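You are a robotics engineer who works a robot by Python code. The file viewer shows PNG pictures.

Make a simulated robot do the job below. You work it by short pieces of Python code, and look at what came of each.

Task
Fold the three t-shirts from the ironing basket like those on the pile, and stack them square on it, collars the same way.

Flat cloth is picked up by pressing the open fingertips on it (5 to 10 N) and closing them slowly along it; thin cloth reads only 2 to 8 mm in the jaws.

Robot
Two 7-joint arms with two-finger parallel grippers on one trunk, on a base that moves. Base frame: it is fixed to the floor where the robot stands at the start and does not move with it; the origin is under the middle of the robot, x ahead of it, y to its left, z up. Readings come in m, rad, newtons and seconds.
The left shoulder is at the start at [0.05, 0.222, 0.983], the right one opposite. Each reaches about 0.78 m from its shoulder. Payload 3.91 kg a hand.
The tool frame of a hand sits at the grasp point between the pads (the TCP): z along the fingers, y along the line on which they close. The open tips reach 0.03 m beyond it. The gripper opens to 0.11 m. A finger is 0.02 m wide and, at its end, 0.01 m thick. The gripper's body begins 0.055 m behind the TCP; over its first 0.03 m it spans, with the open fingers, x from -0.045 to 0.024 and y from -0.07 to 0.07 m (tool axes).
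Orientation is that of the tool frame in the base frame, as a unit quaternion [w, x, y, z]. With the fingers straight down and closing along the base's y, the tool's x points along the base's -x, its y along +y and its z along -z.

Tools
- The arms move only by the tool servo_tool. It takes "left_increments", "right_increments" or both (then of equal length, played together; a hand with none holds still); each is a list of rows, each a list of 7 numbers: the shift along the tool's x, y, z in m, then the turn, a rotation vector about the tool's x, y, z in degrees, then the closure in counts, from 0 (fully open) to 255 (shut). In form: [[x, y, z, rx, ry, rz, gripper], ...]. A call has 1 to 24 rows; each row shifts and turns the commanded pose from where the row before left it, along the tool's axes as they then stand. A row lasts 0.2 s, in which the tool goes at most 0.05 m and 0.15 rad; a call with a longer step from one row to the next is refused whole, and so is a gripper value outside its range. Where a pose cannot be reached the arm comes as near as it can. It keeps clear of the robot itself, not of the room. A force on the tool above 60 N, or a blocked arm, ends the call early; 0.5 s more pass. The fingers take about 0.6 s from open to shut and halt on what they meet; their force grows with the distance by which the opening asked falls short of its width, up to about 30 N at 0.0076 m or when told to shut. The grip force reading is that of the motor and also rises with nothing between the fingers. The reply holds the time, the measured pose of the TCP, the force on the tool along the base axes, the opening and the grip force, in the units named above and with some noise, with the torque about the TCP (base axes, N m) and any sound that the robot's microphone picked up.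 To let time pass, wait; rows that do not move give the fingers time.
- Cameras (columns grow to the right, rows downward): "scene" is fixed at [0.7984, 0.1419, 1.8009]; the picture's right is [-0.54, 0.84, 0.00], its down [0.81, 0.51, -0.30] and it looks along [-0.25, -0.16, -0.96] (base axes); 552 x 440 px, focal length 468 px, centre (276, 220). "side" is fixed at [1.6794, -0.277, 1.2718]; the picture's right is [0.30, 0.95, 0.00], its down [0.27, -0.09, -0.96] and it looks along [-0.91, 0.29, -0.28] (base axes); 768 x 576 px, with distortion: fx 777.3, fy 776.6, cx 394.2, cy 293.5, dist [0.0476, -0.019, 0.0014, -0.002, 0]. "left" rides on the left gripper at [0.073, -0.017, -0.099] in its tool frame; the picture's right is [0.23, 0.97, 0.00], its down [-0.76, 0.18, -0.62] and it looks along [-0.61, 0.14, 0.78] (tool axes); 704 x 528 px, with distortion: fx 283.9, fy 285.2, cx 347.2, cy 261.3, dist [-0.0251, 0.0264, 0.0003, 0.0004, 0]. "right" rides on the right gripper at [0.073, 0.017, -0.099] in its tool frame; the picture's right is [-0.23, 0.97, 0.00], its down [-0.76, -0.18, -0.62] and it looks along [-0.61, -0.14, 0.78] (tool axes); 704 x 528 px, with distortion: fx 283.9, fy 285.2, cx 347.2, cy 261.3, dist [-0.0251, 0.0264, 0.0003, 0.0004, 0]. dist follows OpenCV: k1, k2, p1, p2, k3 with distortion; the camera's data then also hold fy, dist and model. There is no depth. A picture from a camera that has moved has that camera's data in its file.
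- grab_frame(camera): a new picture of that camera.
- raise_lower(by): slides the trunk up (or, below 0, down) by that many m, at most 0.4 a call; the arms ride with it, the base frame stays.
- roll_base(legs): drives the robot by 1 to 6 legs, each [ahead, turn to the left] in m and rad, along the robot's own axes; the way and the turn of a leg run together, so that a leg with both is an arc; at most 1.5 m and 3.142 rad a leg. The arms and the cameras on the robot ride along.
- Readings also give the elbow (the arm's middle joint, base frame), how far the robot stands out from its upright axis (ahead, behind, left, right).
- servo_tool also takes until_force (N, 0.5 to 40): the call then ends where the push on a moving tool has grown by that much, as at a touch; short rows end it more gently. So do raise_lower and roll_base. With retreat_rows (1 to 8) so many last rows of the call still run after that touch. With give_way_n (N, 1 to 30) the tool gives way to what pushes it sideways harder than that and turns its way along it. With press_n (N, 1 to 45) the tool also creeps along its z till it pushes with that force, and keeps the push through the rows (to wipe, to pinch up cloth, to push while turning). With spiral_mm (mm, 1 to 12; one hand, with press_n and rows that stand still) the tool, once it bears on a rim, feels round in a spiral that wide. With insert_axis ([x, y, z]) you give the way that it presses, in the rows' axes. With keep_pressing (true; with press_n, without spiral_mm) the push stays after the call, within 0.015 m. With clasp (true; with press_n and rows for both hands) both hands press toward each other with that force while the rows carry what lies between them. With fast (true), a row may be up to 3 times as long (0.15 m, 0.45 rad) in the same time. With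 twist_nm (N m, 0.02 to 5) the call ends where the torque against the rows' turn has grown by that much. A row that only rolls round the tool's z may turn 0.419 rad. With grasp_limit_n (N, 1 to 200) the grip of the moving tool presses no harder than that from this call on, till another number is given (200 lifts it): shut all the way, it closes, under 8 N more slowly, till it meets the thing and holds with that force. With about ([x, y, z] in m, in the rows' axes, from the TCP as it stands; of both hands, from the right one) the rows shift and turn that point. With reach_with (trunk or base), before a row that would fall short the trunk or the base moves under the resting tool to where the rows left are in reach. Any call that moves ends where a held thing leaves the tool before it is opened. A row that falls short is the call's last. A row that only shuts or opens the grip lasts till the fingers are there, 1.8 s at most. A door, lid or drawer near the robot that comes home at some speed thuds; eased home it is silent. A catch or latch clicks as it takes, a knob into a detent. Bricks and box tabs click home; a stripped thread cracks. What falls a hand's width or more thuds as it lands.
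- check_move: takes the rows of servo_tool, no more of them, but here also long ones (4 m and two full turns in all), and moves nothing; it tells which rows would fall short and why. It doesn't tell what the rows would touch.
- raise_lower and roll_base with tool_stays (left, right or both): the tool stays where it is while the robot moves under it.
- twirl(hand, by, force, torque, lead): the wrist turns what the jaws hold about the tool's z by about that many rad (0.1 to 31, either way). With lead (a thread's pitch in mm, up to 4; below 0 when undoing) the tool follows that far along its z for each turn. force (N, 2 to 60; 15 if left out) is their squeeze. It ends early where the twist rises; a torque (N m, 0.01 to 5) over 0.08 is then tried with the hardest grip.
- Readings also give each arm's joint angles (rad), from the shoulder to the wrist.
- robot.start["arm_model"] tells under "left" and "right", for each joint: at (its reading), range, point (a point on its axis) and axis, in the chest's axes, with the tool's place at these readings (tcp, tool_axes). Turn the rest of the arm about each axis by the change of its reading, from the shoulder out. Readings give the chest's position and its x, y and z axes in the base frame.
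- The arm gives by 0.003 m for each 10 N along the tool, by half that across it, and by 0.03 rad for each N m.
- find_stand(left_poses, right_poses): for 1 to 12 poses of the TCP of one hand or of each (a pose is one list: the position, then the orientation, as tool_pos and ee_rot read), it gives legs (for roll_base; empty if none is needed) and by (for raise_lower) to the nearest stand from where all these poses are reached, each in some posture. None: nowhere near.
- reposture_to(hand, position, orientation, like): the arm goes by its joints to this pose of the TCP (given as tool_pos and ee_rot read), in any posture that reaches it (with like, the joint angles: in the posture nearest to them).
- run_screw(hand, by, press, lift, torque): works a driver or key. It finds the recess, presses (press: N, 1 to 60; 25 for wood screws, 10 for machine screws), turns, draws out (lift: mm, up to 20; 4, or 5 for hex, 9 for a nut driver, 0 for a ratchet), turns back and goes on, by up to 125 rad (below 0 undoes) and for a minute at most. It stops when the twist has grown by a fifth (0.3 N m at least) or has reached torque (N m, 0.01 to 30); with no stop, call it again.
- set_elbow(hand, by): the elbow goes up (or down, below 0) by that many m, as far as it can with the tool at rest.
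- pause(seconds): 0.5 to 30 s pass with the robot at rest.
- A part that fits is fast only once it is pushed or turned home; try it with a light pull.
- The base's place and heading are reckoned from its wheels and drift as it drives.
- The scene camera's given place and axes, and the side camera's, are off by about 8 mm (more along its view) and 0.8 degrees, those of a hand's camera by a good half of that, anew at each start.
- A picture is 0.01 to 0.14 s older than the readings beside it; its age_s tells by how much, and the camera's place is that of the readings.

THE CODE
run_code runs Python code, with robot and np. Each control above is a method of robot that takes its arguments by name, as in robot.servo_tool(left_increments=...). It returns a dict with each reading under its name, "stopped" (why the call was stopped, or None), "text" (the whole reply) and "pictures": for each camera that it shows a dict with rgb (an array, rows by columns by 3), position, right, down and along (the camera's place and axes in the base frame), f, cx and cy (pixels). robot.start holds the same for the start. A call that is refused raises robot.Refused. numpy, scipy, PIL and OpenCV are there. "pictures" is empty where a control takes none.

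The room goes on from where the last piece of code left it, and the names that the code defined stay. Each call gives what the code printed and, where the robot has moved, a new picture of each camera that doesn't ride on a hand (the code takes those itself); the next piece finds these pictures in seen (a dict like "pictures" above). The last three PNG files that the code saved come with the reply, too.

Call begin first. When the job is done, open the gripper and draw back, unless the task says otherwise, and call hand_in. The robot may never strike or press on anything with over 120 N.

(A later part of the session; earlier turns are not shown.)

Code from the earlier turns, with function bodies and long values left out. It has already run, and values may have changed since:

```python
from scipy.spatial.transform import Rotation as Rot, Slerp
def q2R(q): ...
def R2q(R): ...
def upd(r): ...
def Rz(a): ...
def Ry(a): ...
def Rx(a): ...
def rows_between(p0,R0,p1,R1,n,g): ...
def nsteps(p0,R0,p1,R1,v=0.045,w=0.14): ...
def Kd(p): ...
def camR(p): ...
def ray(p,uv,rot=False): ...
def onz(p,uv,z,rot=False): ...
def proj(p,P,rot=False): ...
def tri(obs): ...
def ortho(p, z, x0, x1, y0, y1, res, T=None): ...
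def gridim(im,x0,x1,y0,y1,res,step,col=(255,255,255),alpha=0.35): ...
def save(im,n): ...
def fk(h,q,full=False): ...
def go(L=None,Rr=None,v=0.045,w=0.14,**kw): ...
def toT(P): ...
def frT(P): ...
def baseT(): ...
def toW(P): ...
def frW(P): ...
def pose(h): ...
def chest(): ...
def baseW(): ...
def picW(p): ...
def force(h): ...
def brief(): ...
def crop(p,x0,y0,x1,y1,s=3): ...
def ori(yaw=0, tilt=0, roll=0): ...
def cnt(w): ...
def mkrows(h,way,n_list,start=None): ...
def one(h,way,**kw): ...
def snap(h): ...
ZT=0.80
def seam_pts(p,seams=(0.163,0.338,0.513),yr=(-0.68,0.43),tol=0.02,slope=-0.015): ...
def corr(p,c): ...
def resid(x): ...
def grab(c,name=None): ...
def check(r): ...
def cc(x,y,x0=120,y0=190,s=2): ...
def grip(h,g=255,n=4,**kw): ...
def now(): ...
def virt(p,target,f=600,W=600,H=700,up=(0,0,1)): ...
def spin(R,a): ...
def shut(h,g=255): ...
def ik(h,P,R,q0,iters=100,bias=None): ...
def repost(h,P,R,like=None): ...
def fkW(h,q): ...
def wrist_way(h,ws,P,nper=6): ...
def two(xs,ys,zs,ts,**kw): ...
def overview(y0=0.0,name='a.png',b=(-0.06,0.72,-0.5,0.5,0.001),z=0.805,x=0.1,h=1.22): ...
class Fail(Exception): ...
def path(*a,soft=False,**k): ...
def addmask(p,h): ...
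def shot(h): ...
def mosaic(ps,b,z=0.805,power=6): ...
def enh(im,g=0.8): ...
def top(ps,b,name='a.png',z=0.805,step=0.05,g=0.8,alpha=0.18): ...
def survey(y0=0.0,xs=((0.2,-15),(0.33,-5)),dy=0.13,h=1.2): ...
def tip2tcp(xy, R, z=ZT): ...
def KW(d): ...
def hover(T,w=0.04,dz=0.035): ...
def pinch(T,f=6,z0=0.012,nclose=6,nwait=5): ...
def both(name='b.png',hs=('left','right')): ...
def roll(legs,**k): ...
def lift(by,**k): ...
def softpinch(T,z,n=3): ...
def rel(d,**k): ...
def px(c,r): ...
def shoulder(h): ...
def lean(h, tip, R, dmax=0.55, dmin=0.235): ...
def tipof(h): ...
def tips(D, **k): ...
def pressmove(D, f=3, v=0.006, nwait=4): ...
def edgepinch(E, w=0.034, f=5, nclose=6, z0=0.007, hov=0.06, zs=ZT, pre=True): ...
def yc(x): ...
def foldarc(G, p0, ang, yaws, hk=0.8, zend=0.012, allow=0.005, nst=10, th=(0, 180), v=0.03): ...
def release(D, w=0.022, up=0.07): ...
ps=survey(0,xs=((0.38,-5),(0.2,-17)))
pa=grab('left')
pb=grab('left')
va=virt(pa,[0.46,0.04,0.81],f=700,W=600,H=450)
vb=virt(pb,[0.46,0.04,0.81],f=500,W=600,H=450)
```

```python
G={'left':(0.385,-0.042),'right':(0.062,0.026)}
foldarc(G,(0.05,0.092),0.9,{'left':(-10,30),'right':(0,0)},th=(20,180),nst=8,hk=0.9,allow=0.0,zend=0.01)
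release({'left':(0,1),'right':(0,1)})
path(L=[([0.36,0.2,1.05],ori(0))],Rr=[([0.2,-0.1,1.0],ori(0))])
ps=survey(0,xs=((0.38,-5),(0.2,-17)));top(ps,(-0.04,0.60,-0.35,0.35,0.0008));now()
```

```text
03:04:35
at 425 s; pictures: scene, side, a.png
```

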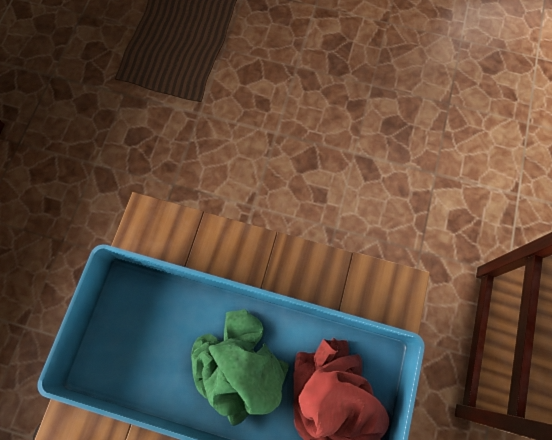

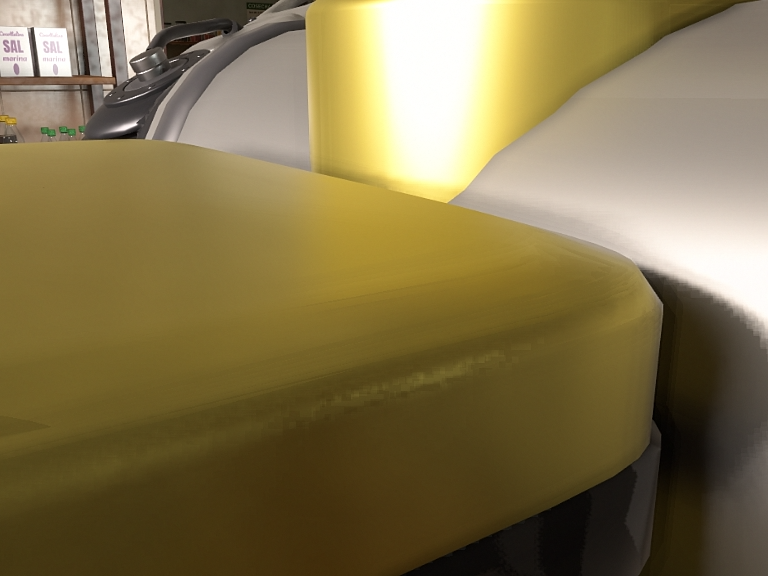

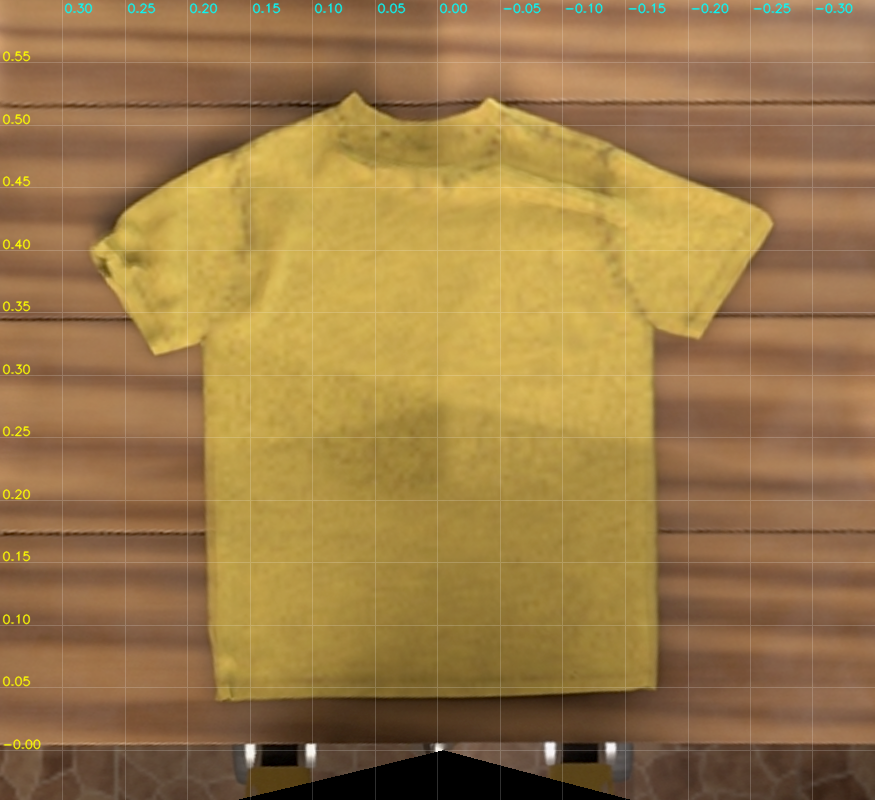

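```python
tips({'right':[([0.492,-0.07,0.87],-20,245),([0.492,-0.07,0.809],-20)],'left':[([0.24,0.05,0.95],0,245),([0.24,-0.04,0.87],0)]},v=[0.045,0.015])
one('right',[(None,)],n=[5],press_n=6,keep_pressing=True)
tips({'left':[([0.24,-0.06,0.809],0)]},v=0.015)
pressmove({'left':(-0.025,0)},f=2,v=0.005);brief()
both('b.png')
rel({'left':[0,0,0.05]},v=0.025);rel({'right':[0,0,0.05]},v=0.025)
path(L=[([0.25,0.14,1.05],ori(0))],Rr=[([0.36,-0.14,1.05],ori(0))])
ps=survey(0,xs=((0.38,-5),(0.2,-17)));top(ps,(-0.04,0.60,-0.35,0.35,0.0008));now()
```

```text
!! right_still pressing with: 6
  !! right_still pressing with: 6
  !! right_still pressing with: 6
  L [ 0.216 -0.061  0.834] z [ 0.   -0.01 -1.  ] y [-0.    1.   -0.01] F [0.8 0.7 0.6] w 0.0041 gf 0.0 q [ 1.38 -0.08 -2.03  1.4  -1.7   1.09 -1.61]
  R [ 0.481 -0.074  0.835] z [ 0.46  0.11 -0.88] y [0.28 0.92 0.26] F [-0.5 -0.6  4.6] w 0.0036 gf 0.0 q [ 1.33  0.17 -2.    0.84 -1.79  0.65 -1.85]
  t 434.7 base [-0.148  0.011  0.943] chest z 1.2201
  !! right_still pressing with: 6
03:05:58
at 443 s; pictures: scene, side, b.png, a.png
```

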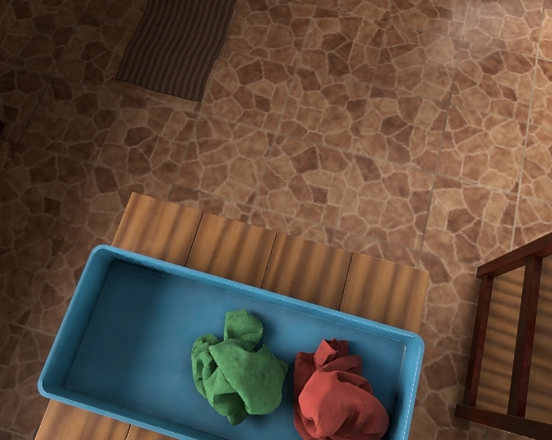

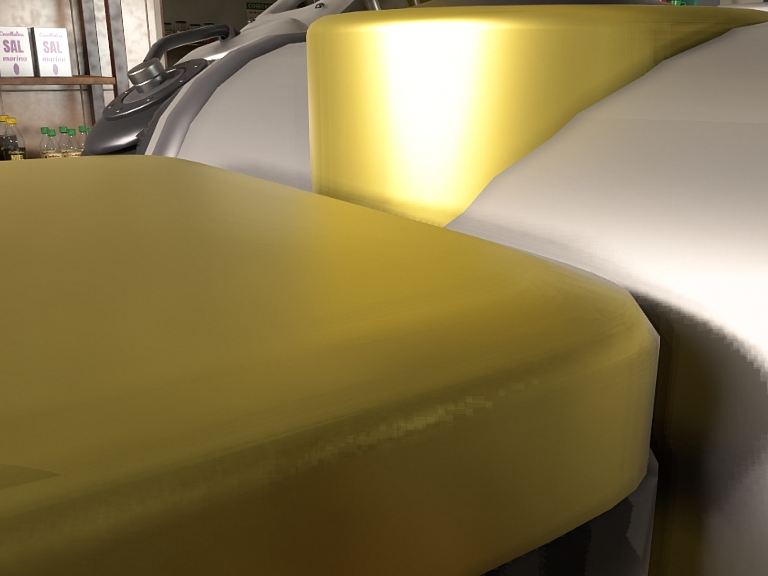

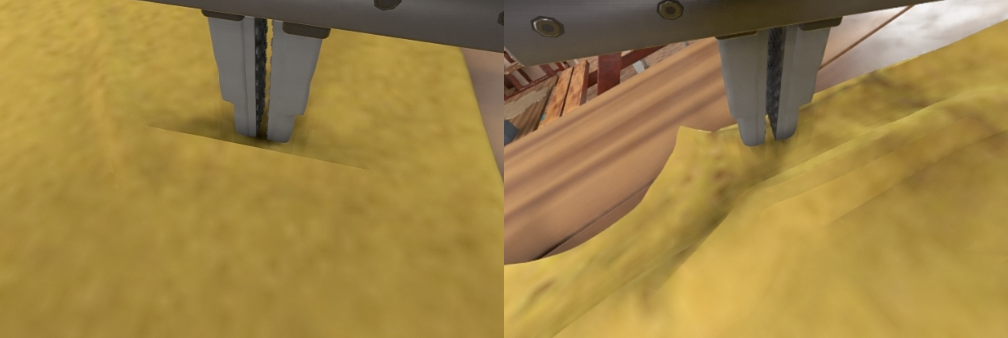

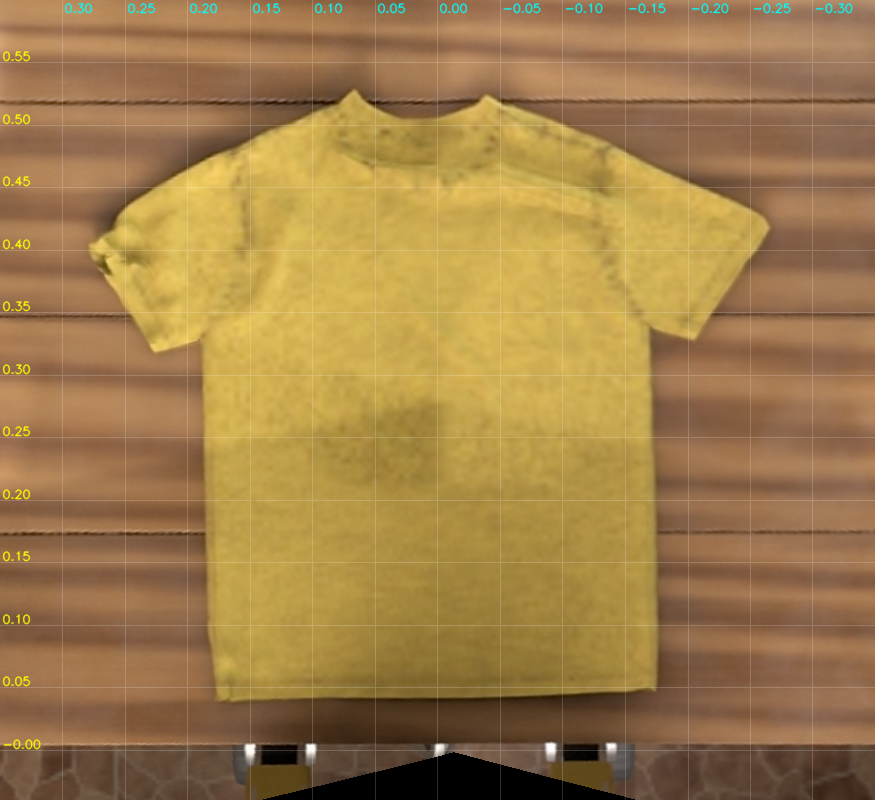

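```python
tips({'right':[([0.50,-0.065,0.87],-20,245),([0.50,-0.065,0.807],-20)],'left':[([0.24,0.05,0.95],0,245),([0.25,-0.04,0.87],0)]},v=[0.045,0.015])
one('right',[(None,)],n=[5],press_n=8,keep_pressing=True,quiet=True)
tips({'left':[([0.25,-0.065,0.806],0)]},v=0.015,quiet=True)
pressmove({'left':(-0.02,0)},f=4,v=0.004,nwait=6);brief()
both('b.png')
rel({'left':[0,0,0.05]},v=0.025,quiet=True);rel({'right':[0,0,0.05]},v=0.025)
path(L=[([0.25,0.14,1.05],ori(0))],Rr=[([0.36,-0.14,1.05],ori(0))])
ps=survey(0,xs=((0.38,-5),(0.2,-17)));top(ps,(-0.04,0.60,-0.35,0.35,0.0008));now()
```

```text
!! right_still pressing with: 8
  L [ 0.231 -0.065  0.832] z [ 0.01 -0.   -1.  ] y [-0.  1. -0.] F [ 2.6 -0.1  3.8] w 0.0034 gf 0.0 q [ 1.38 -0.1  -2.04  1.31 -1.66  1.09 -1.67]
  R [ 0.485 -0.07   0.835] z [ 0.5   0.13 -0.85] y [0.26 0.92 0.29] F [-1.7 -0.8  8. ] w 0.004 gf 0.1 q [ 1.35  0.16 -2.09  0.85 -1.81  0.56 -1.76]
  t 453.1 base [-0.148  0.011  0.943] chest z 1.2206
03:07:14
at 461 s; pictures: scene, side, b.png, a.png
```

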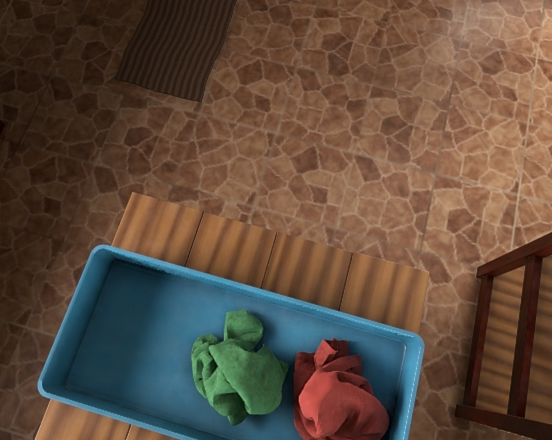

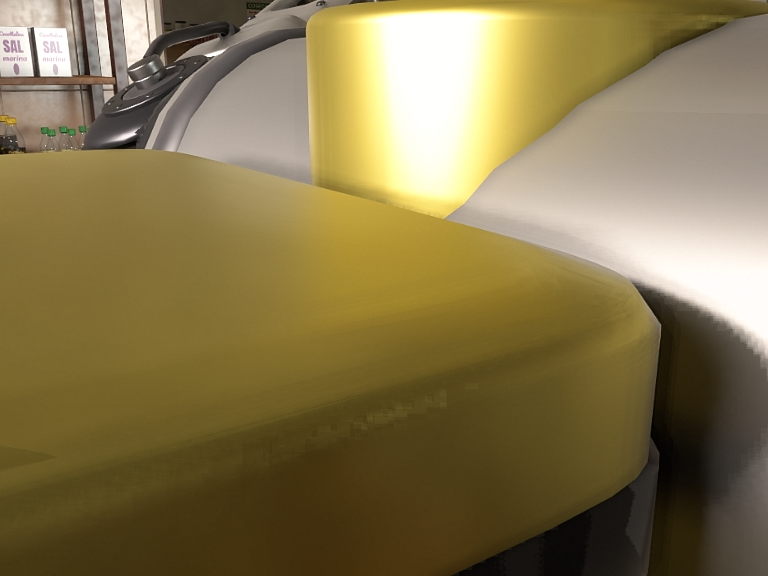

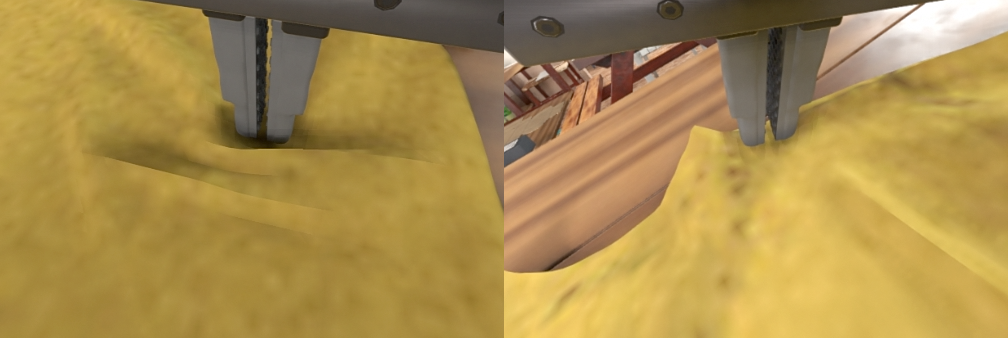

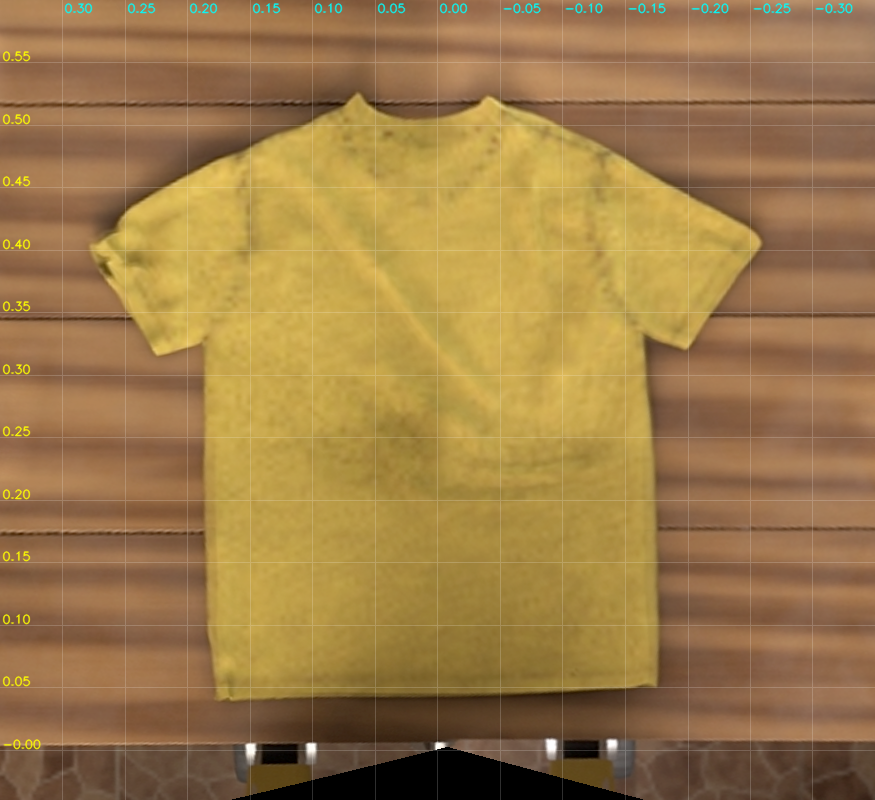

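```python
def yc(x): return 0.005+0.015*(x-0.05)
print(px(762,242),px(657,686))
tips({'right':[([0.39,-0.24,0.92],0,cnt(0.034))],'left':[([0.12,0.0,0.98],0,cnt(0.034))]})
E={'right':((0.404,-0.236),-90,0),'left':((0.070,-0.155),-90,0)}
edgepinch(E);both('a.png')
G={h:tipof(h) for h in('left','right')}
A=(G,(0.05,yc(0.05)-0.0985),0.9,{'left':(0,0),'right':(0,0)})
foldarc(*A,th=(0,90),nst=5,hk=0.9);both('b.png')
foldarc(*A,th=(90,180),nst=5,hk=0.9,allow=0.007)
release({'left':(0,1),'right':(0,1)})
path(L=[([0.2,0.14,1.0],ori(0))],Rr=[([0.36,-0.13,1.05],ori(0))])
ps=survey(0,xs=((0.38,-5),(0.2,-17)));top(ps,(-0.04,0.60,-0.35,0.35,0.0008),'c.png');now()
```

```text
[ 0.406 -0.26 ] [ 0.051 -0.176]
right tip [ 0.404 -0.238  0.803] w 0.0019 gf 29.7 F [ 0.5 -0.8  5.2]
left tip [ 0.071 -0.158  0.803] w 0.0 gf 17.6 F [-0.2 -1.5  7.1]
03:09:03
at 485 s; pictures: scene, side, a.png, b.png, c.png
```

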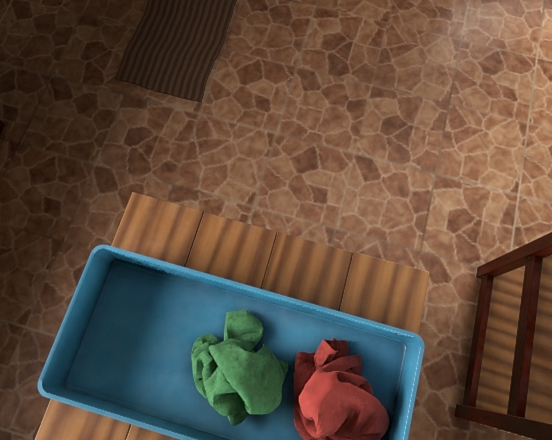

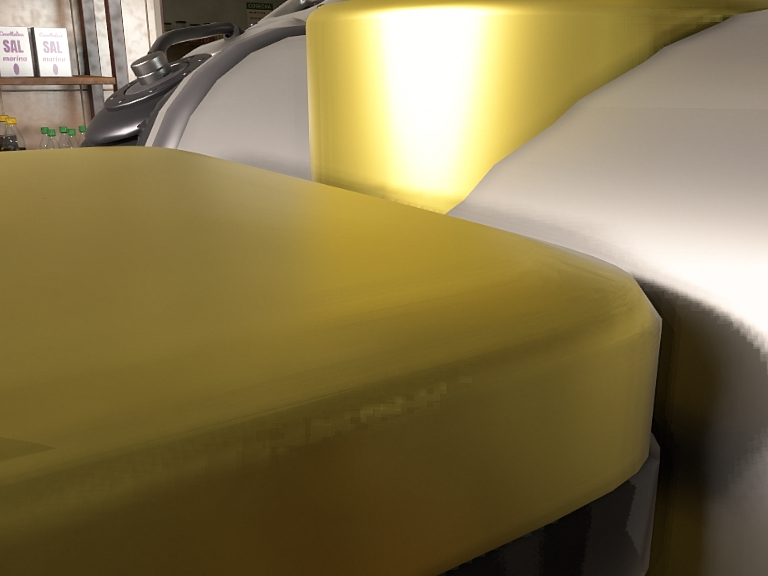

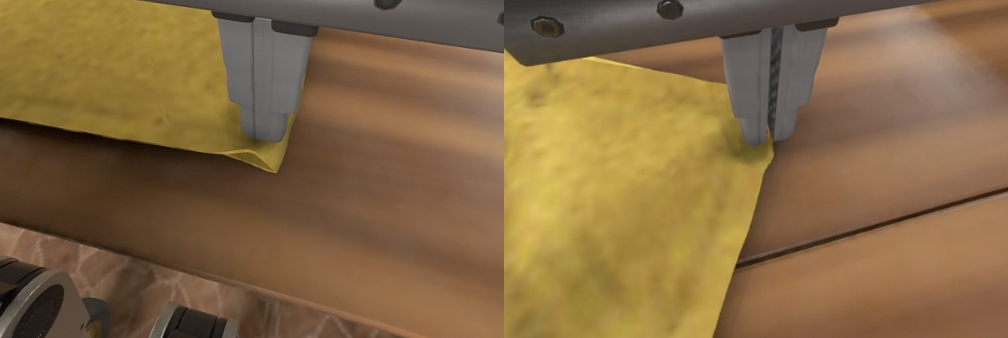

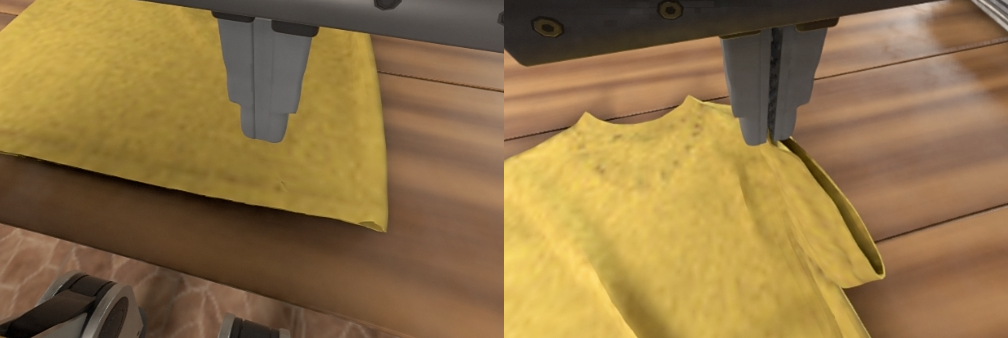

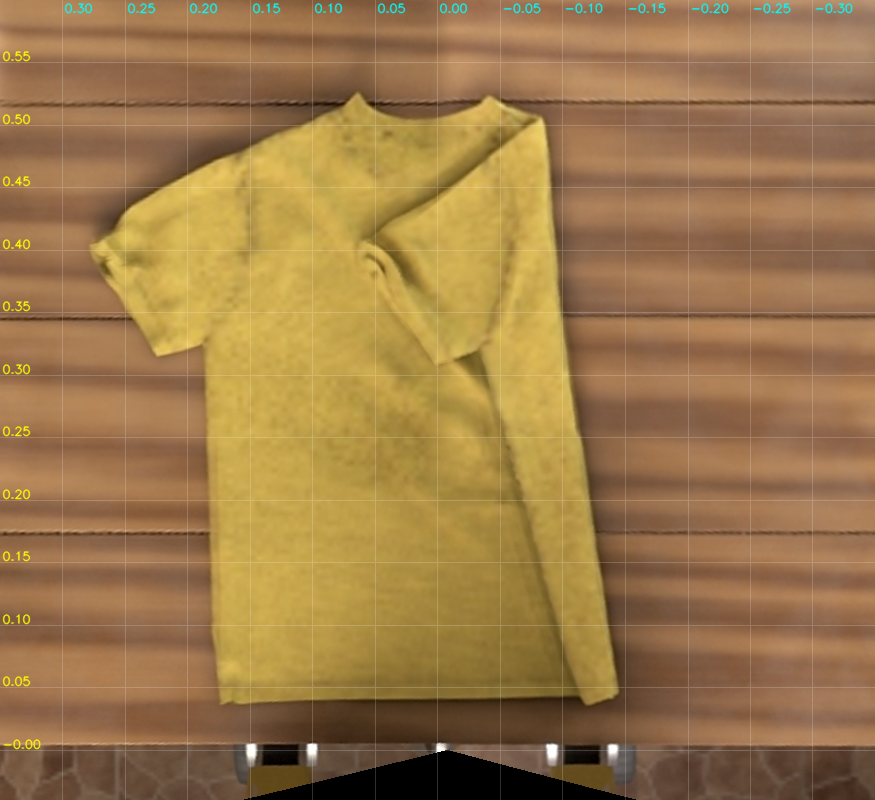

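```python
tips({'left':[([0.06,-0.11,0.9],0,cnt(0.03)),([0.056,-0.119,0.8085],0)],'right':[([0.3,-0.3,1.1],-20)]},v=[0.045,0.015]) if False else None
path(Rr=[([0.33,-0.3,1.15],ori(-20))])
tips({'left':[([0.06,-0.11,0.9],0,cnt(0.03)),([0.056,-0.118,0.8085],0)]},v=[0.045,0.015]);both('a.png',['left'])
shut('left');rel({'left':[0,0.008,0.02]},v=0.015);both('b.png',['left']);brief()
```

```text
L [ 0.056 -0.109  0.858] z [ 0. -0. -1.] y [ 0.  1. -0.] F [ 0.8  0.3 -0.7] w 0.0036 gf 9.3 q [ 1.28 -0.25 -1.97  1.72 -1.91  1.3  -1.09]
  R [ 0.33 -0.3   1.15] z [-0.01 -0.   -1.  ] y [ 0.34  0.94 -0.  ] F [-0.6  0.1 -0.9] w 0.1099 gf 0.1 q [ 2.12  0.92 -1.97  1.52 -1.25  1.64 -2.23]
  t 496.1 base [-0.148  0.011  0.943] chest z 1.2203
at 496 s; pictures: scene, side, a.png, b.png
```

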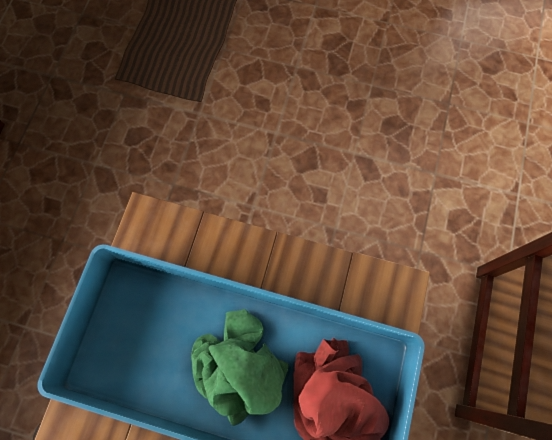

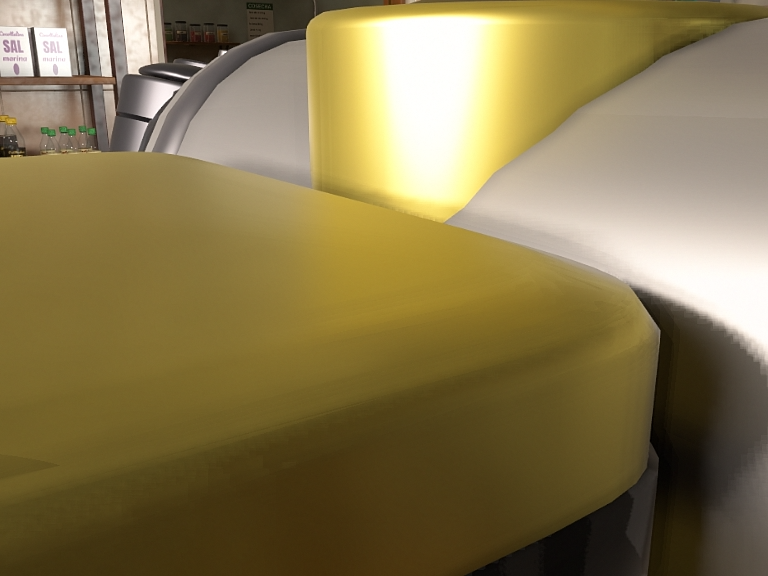

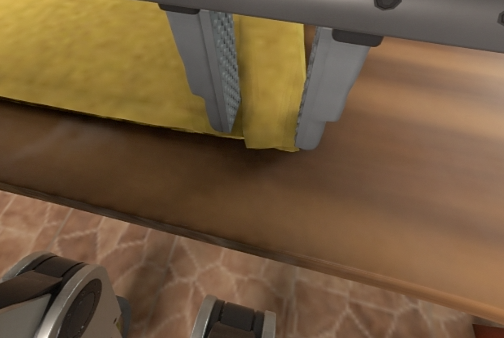

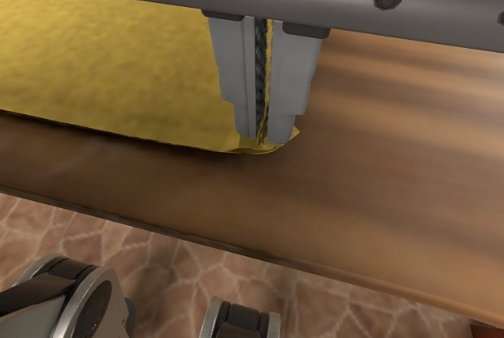

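```python
tips({'left':[([0.056,-0.122,0.811],0)]},v=0.015);shut('left',cnt(0.034))
rel({'left':[0,0,0.03]},v=0.015);both('a.png',['left']);pa=grab('left')
tips({'left':[([0.07,-0.10,0.9],0)]});pb=shot('left')
b=(0.0,0.16,-0.2,-0.02,0.0004);save(gridim(enh(ortho(pb,0.808,*b)),*b,0.02,alpha=.15),'b.png')
```

```text
at 500 s; pictures: scene, side, a.png, b.png
```

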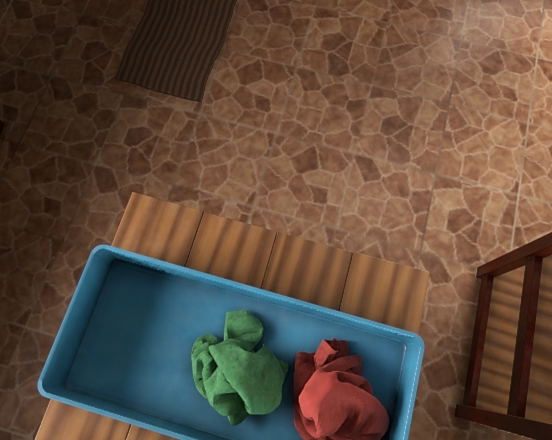

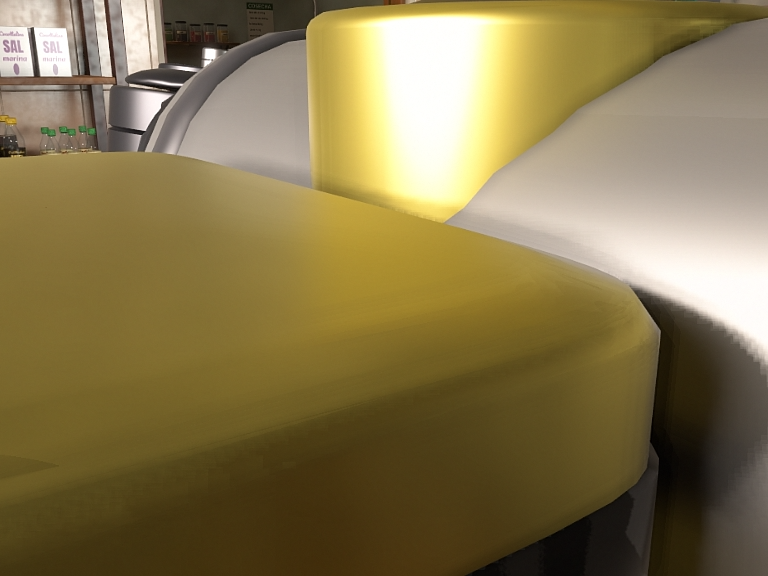

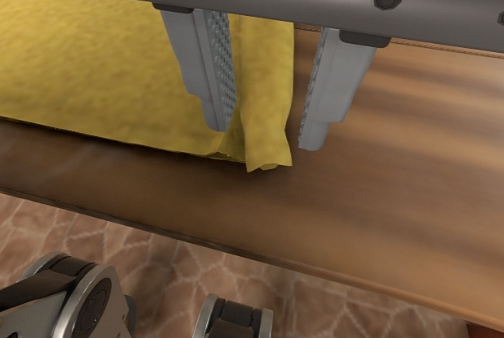

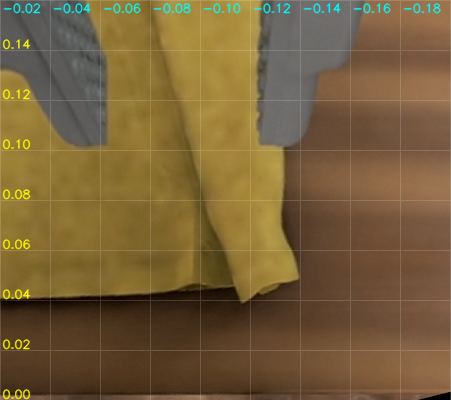

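```python
tips({'left':[([0.085,-0.097,0.85],-15,cnt(0.022)),([0.085,-0.097,0.8095],-15)]},v=[0.045,0.015]);both('a.png',['left'])
shut('left');rel({'left':[0,0.012,0.02]},v=0.015);both('b.png',['left']);brief()
```

```text
L [ 0.085 -0.085  0.858] z [-0.  0. -1.] y [0.26 0.97 0.  ] F [0.2 0.4 0.7] w 0.0018 gf 30.1 q [ 1.34 -0.16 -1.98  1.74 -1.87  1.25 -1.42]
  R [ 0.33 -0.3   1.15] z [-0.01 -0.   -1.  ] y [ 0.34  0.94 -0.01] F [-0.6 -0.2 -0.9] w 0.1099 gf 0.1 q [ 2.12  0.92 -1.97  1.52 -1.25  1.64 -2.23]
  t 502.7 base [-0.149  0.011  0.943] chest z 1.2203
at 503 s; pictures: scene, side, a.png, b.png
```

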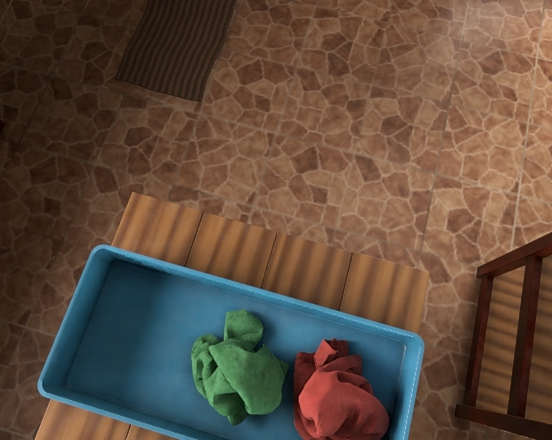

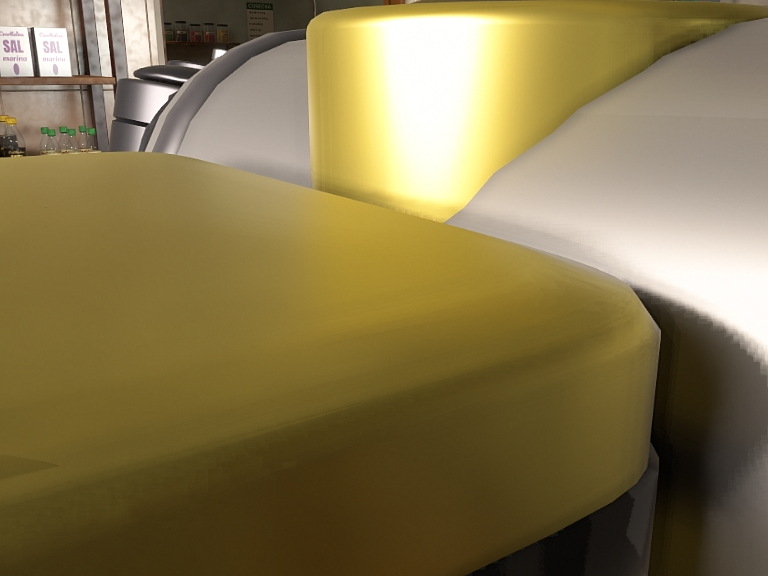

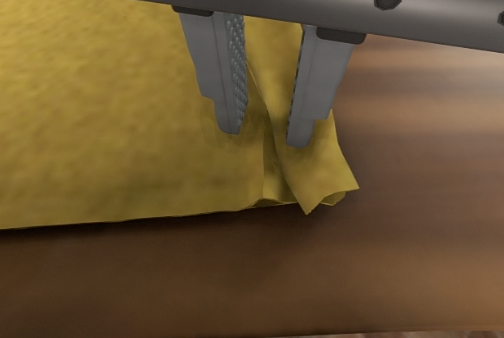

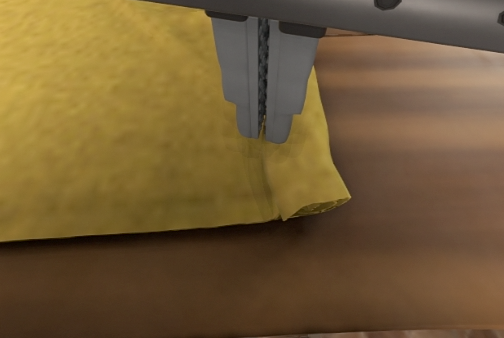

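```python
tips({'left':[([0.088,-0.06,0.84],-8),([0.09,-0.035,0.832],0),([0.091,-0.021,0.813],0)]},v=0.012)
release({'left':(0,1)})
path(L=[([0.2,0.14,1.0],ori(0))])
ps=survey(0,xs=((0.38,-5),(0.2,-17)));top(ps,(-0.04,0.60,-0.35,0.35,0.0008),'c.png');now()
```

```text
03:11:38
at 514 s; pictures: scene, side, c.png
```

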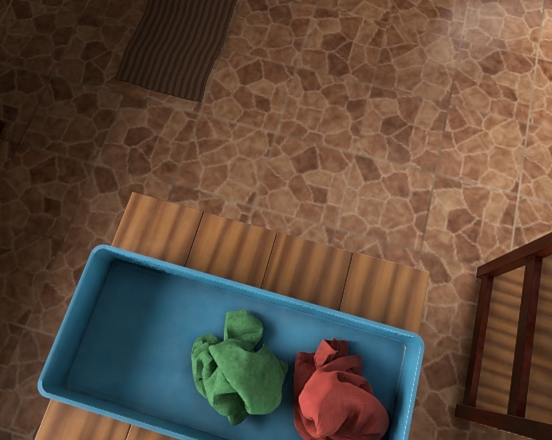

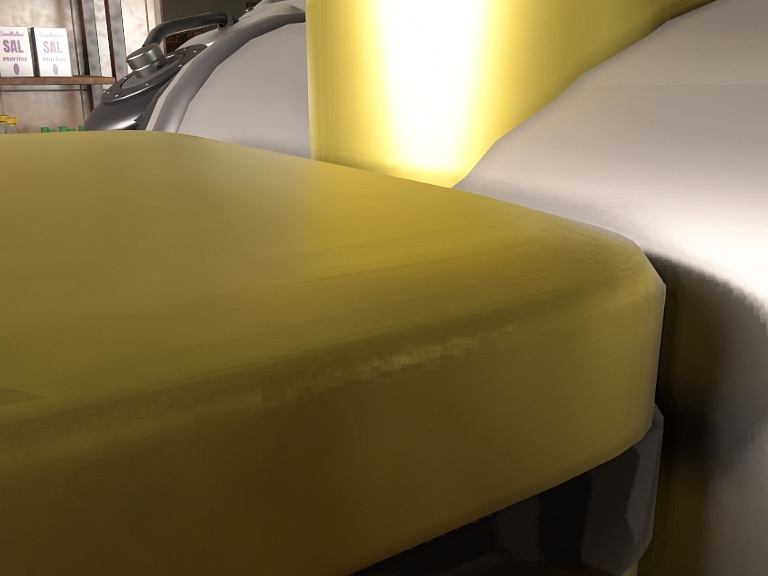

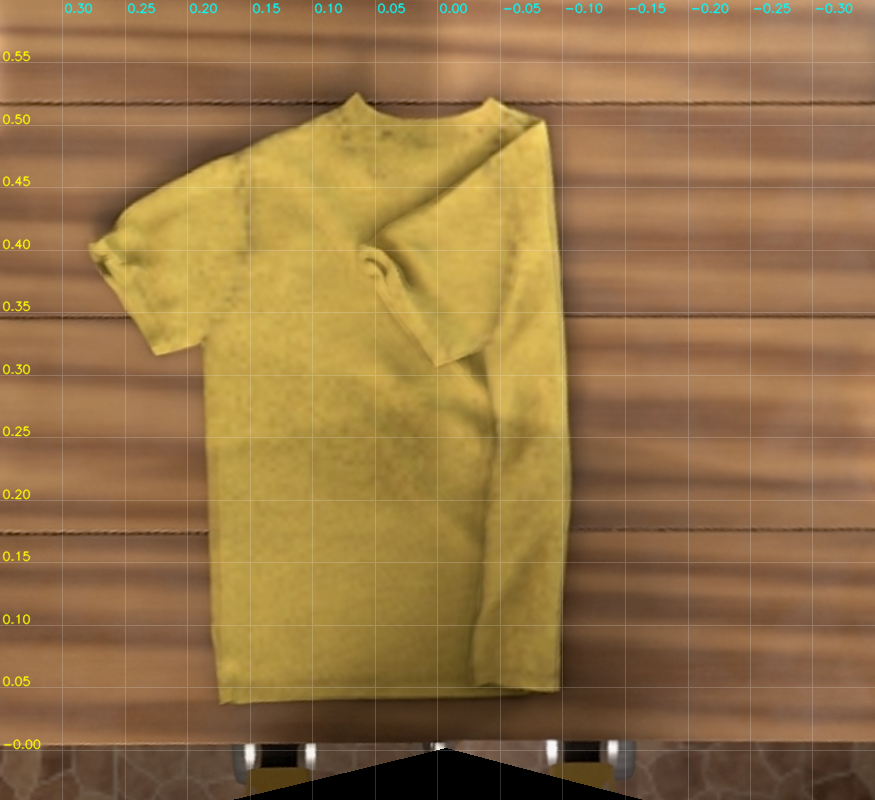

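```python
path(L=[([0.25,0.25,1.15],ori(20))])
tips({'right':[([0.255,-0.047,0.86],0,cnt(0.024)),([0.255,-0.047,0.810],0)]},v=[0.045,0.015]);both('a.png',['right'])
shut('right');rel({'right':[0,0.008,0.018]},v=0.015);both('b.png',['right']);brief()
```

```text
L [0.25  0.251 1.149] z [-0.01  0.   -1.  ] y [-0.34  0.94  0.  ] F [ 0.2 -0.6  0.8] w 0.1099 gf 0.1 q [ 2.05  0.96 -1.79  1.91 -1.25  1.66 -1.87]
  R [ 0.254 -0.041  0.859] z [-0.  0. -1.] y [-0.  1.  0.] F [ 0.4  0.2 -0.4] w 0.0021 gf 30.0 q [ 1.52  0.29 -2.11  1.62 -1.66  1.02 -1.76]
  t 520.0 base [-0.148  0.011  0.943] chest z 1.228
at 520 s; pictures: scene, side, a.png, b.png
```

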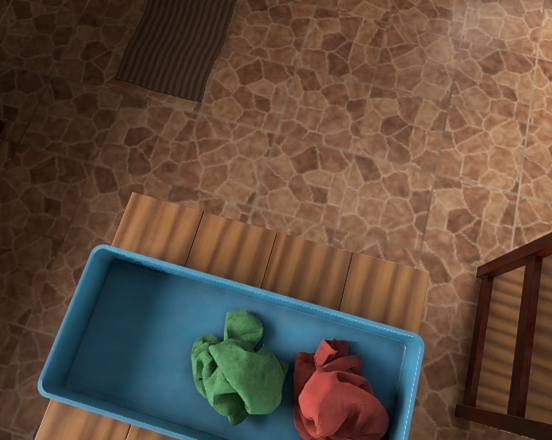

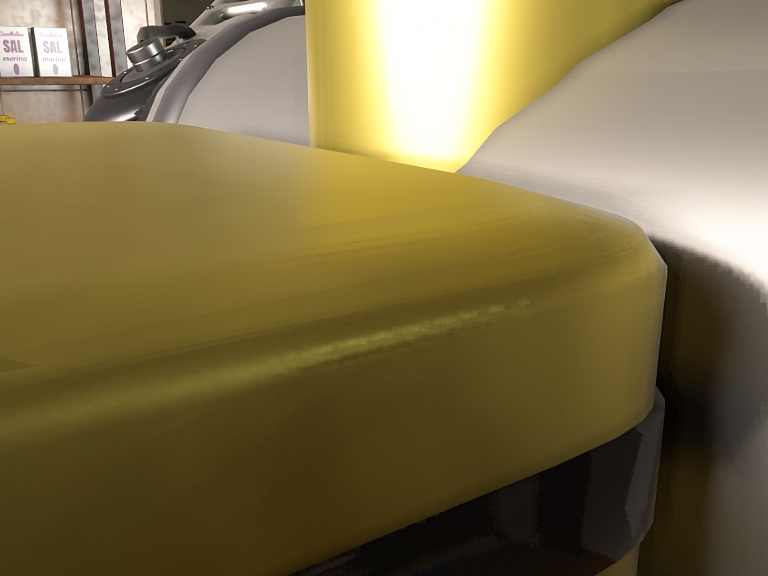

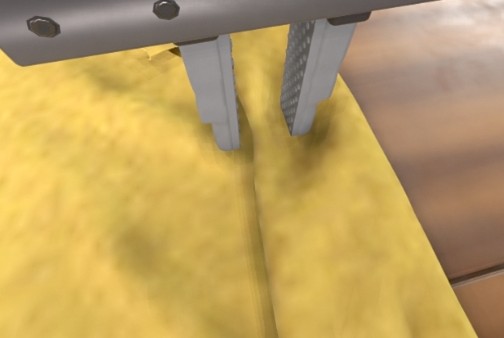

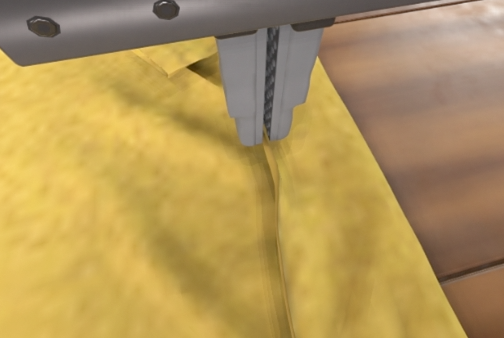

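```python
tips({'right':[([0.254,-0.027,0.826],0),([0.254,-0.02,0.813],0)]},v=0.01)
release({'right':(0,1)})
def tipped(yaw,outdeg,a=7):
    n=np.array([np.cos(np.radians(outdeg)),np.sin(np.radians(outdeg)),0]); ax=np.cross([0,0,1.],n)
    return Rot.from_rotvec(ax*np.radians(a)).as_matrix()@ori(yaw)
print(tipped(0,90)[:,2],tipped(0,90)[:,1])
tips({'left':[([0.39,0.25,0.92],10,cnt(0.036))],'right':[([0.12,0.0,0.95],0,cnt(0.036))]})
E={'left':((0.400,0.247),90,tipped(10,90)),'right':((0.062,0.154),90,tipped(0,90))}
E['left']=((0.400,0.247),100,tipped(10,100))
edgepinch(E,w=0.036);both('a.png');now()
```

```text
[-0.    -0.122 -0.993] [-0.     0.993 -0.122]
  !! right hand out of reach, approached as far as the arm can: row 7 (row 7: the arm would meet the robot's body; short by 0.016 m and 0.0 rad)
  L [0.397 0.268 0.855] z [ 0.02 -0.12 -0.99] y [-0.17  0.98 -0.12] F [-0.1 -0.1 -0.6] w 0.0358 gf 0.1 q [ 1.36  0.58 -1.88  1.01 -1.38  1.06 -2.59]
  R [0.061 0.175 0.871] z [-0.01 -0.12 -0.99] y [-0.01  0.99 -0.12] F [ 0.5 -0.9 -0.1] w 0.0362 gf 0.1 q [ 1.17 -0.41 -1.87  1.42 -1.87  1.5  -1.23]
  t 527.6 base [-0.148  0.011  0.943] chest z 1.2254
Traceback (most recent call last):
  File "code74", line 11, in <module>
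    edgepinch(E,w=0.036);both('a.png');now()
    ~~~~~~~~~^^^^^^^^^^^
  File "code60", line 7, in edgepinch
    tips(D,v=[0.045,0.02] if pre else 0.02)
    ~~~~^^^^^^^^^^^^^^^^^^^^^^^^^^^^^^^^^^^
  File "code58", line 22, in tips
    return path(**KW(W),**k)
  File "code41", line 6, in path
    if ok is False and not soft and 'until_force' not in k: brief(); raise Fail('move fell short')
                                                                     ^^^^^^^^^^^^^^^^^^^^^^^^^^^^^
Fail: move fell short
at 528 s; pictures: scene, side
```

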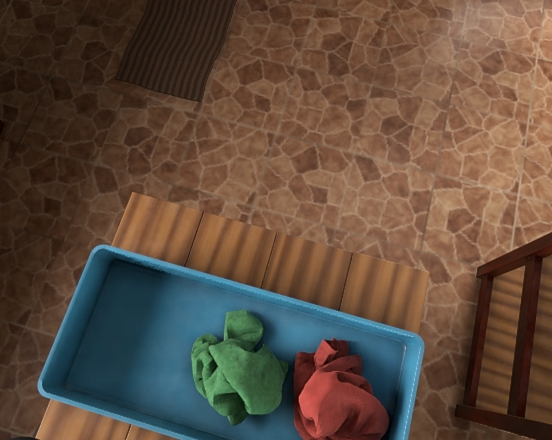

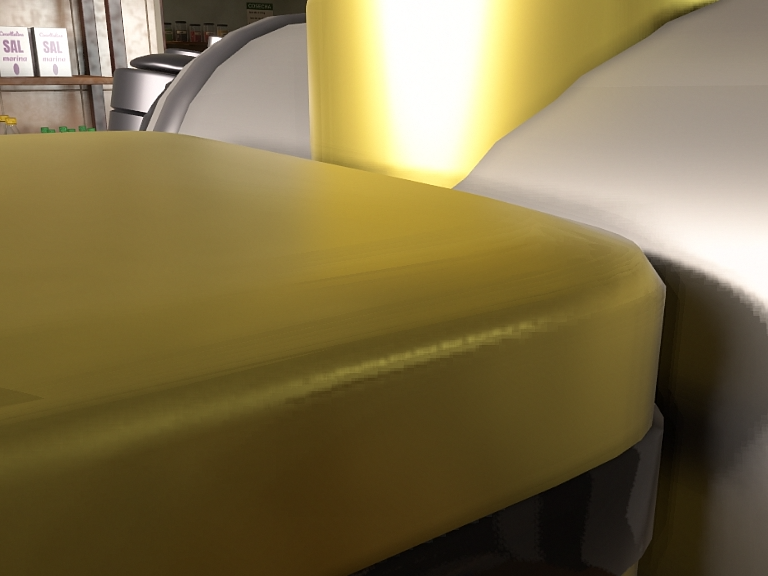

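```python
def tipped(yaw,outdeg,a=7,tilt=0):
    n=np.array([np.cos(np.radians(outdeg)),np.sin(np.radians(outdeg)),0]); ax=np.cross([0,0,1.],n)
    return Rot.from_rotvec(ax*np.radians(a)).as_matrix()@ori(yaw,tilt)
E['right']=((0.062,0.154),90,tipped(0,90,5,-10))
edgepinch(E,w=0.036,hov=0.05);both('a.png');brief();now()
```

```text
left tip [0.399 0.248 0.802] w 0.0027 gf 29.8 F [-0.   0.9  5. ]
right tip [0.06  0.156 0.803] w 0.0023 gf 30.1 F [0. 1. 4.]
  L [0.399 0.252 0.832] z [ 0.02 -0.12 -0.99] y [-0.17  0.98 -0.12] F [-0.   0.9  5. ] w 0.0027 gf 29.8 q [ 1.31  0.52 -1.87  0.95 -1.4   1.03 -2.58]
  R [0.065 0.158 0.832] z [-0.17 -0.08 -0.98] y [ 0.    1.   -0.08] F [0. 1. 4.] w 0.0023 gf 30.1 q [ 1.08 -0.3  -1.86  1.36 -1.83  1.41 -1.37]
  t 531.6 base [-0.148  0.011  0.943] chest z 1.2242
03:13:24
at 532 s; pictures: scene, side, a.png
```

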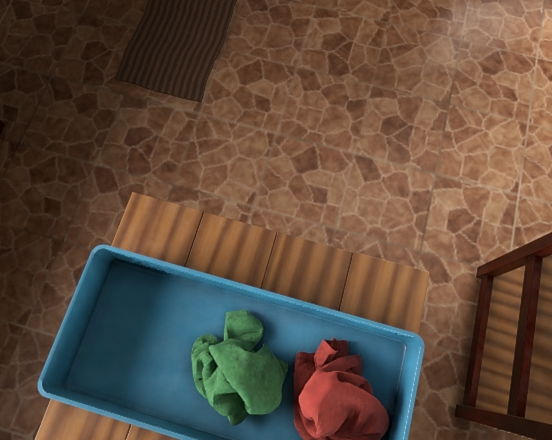

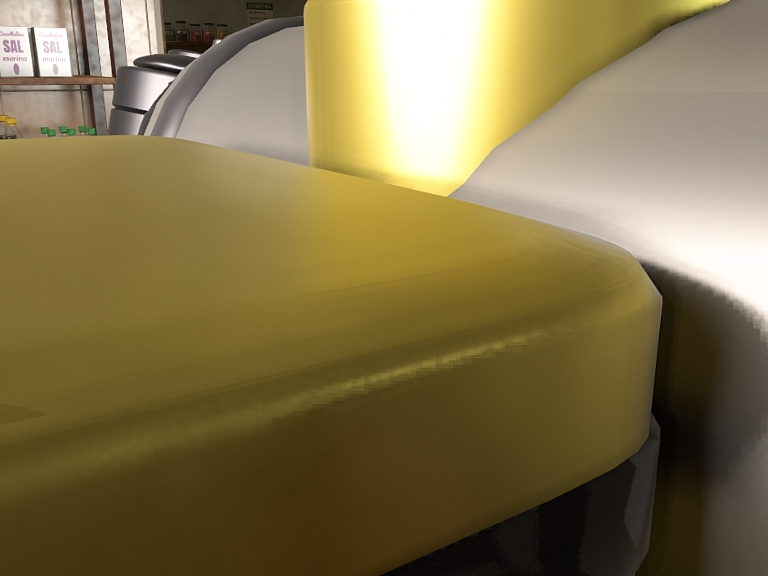

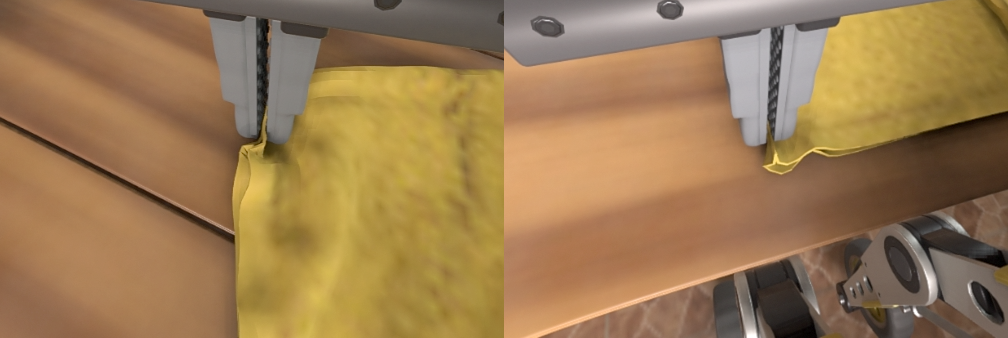

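```python
def foldarc(G,p0,ang,yaws,hk=0.8,zend=0.012,allow=0.005,nst=10,th=(0,180),v=0.03,tilts=None):
    e=np.array([np.cos(np.radians(ang)),np.sin(np.radians(ang))]); D={}
    for h,g in G.items():
        g=np.array(g[:2]); foot=np.array(p0)+e*((g-p0)@e); L=np.linalg.norm(g-foot); n=(g-foot)/L; l=[]
        ze=zend[h] if isinstance(zend,dict) else zend
        for t in np.linspace(th[0],th[1],nst+1)[1:]:
            a=np.radians(t); f=t/180; xy=foot+n*(L*np.cos(a)+allow*f)
            l.append(([*xy,ZT+0.004+(ze-0.004)*f+hk*L*np.sin(a)],ori(yaws[h][0]+(yaws[h][1]-yaws[h][0])*f,(tilts or {}).get(h,0))))
        D[h]=l
    tips(D,v=v)
G={h:tipof(h) for h in('left','right')}
A=(G,(0.05,0.102),1.2,{'left':(10,-5),'right':(0,0)})
foldarc(*A,th=(0,180),nst=10,hk=0.9,zend={'left':0.02,'right':0.012},tilts={'right':-8});both('b.png')
release({'left':(0,-1),'right':(0,-1)})
path(L=[([0.36,0.13,1.05],ori(0))],Rr=[([0.2,-0.14,1.0],ori(0))])
ps=survey(0,xs=((0.38,-5),(0.2,-17)));top(ps,(-0.04,0.60,-0.25,0.25,0.0008),'c.png');now()
```

```text
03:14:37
at 545 s; pictures: scene, side, b.png, c.png
```

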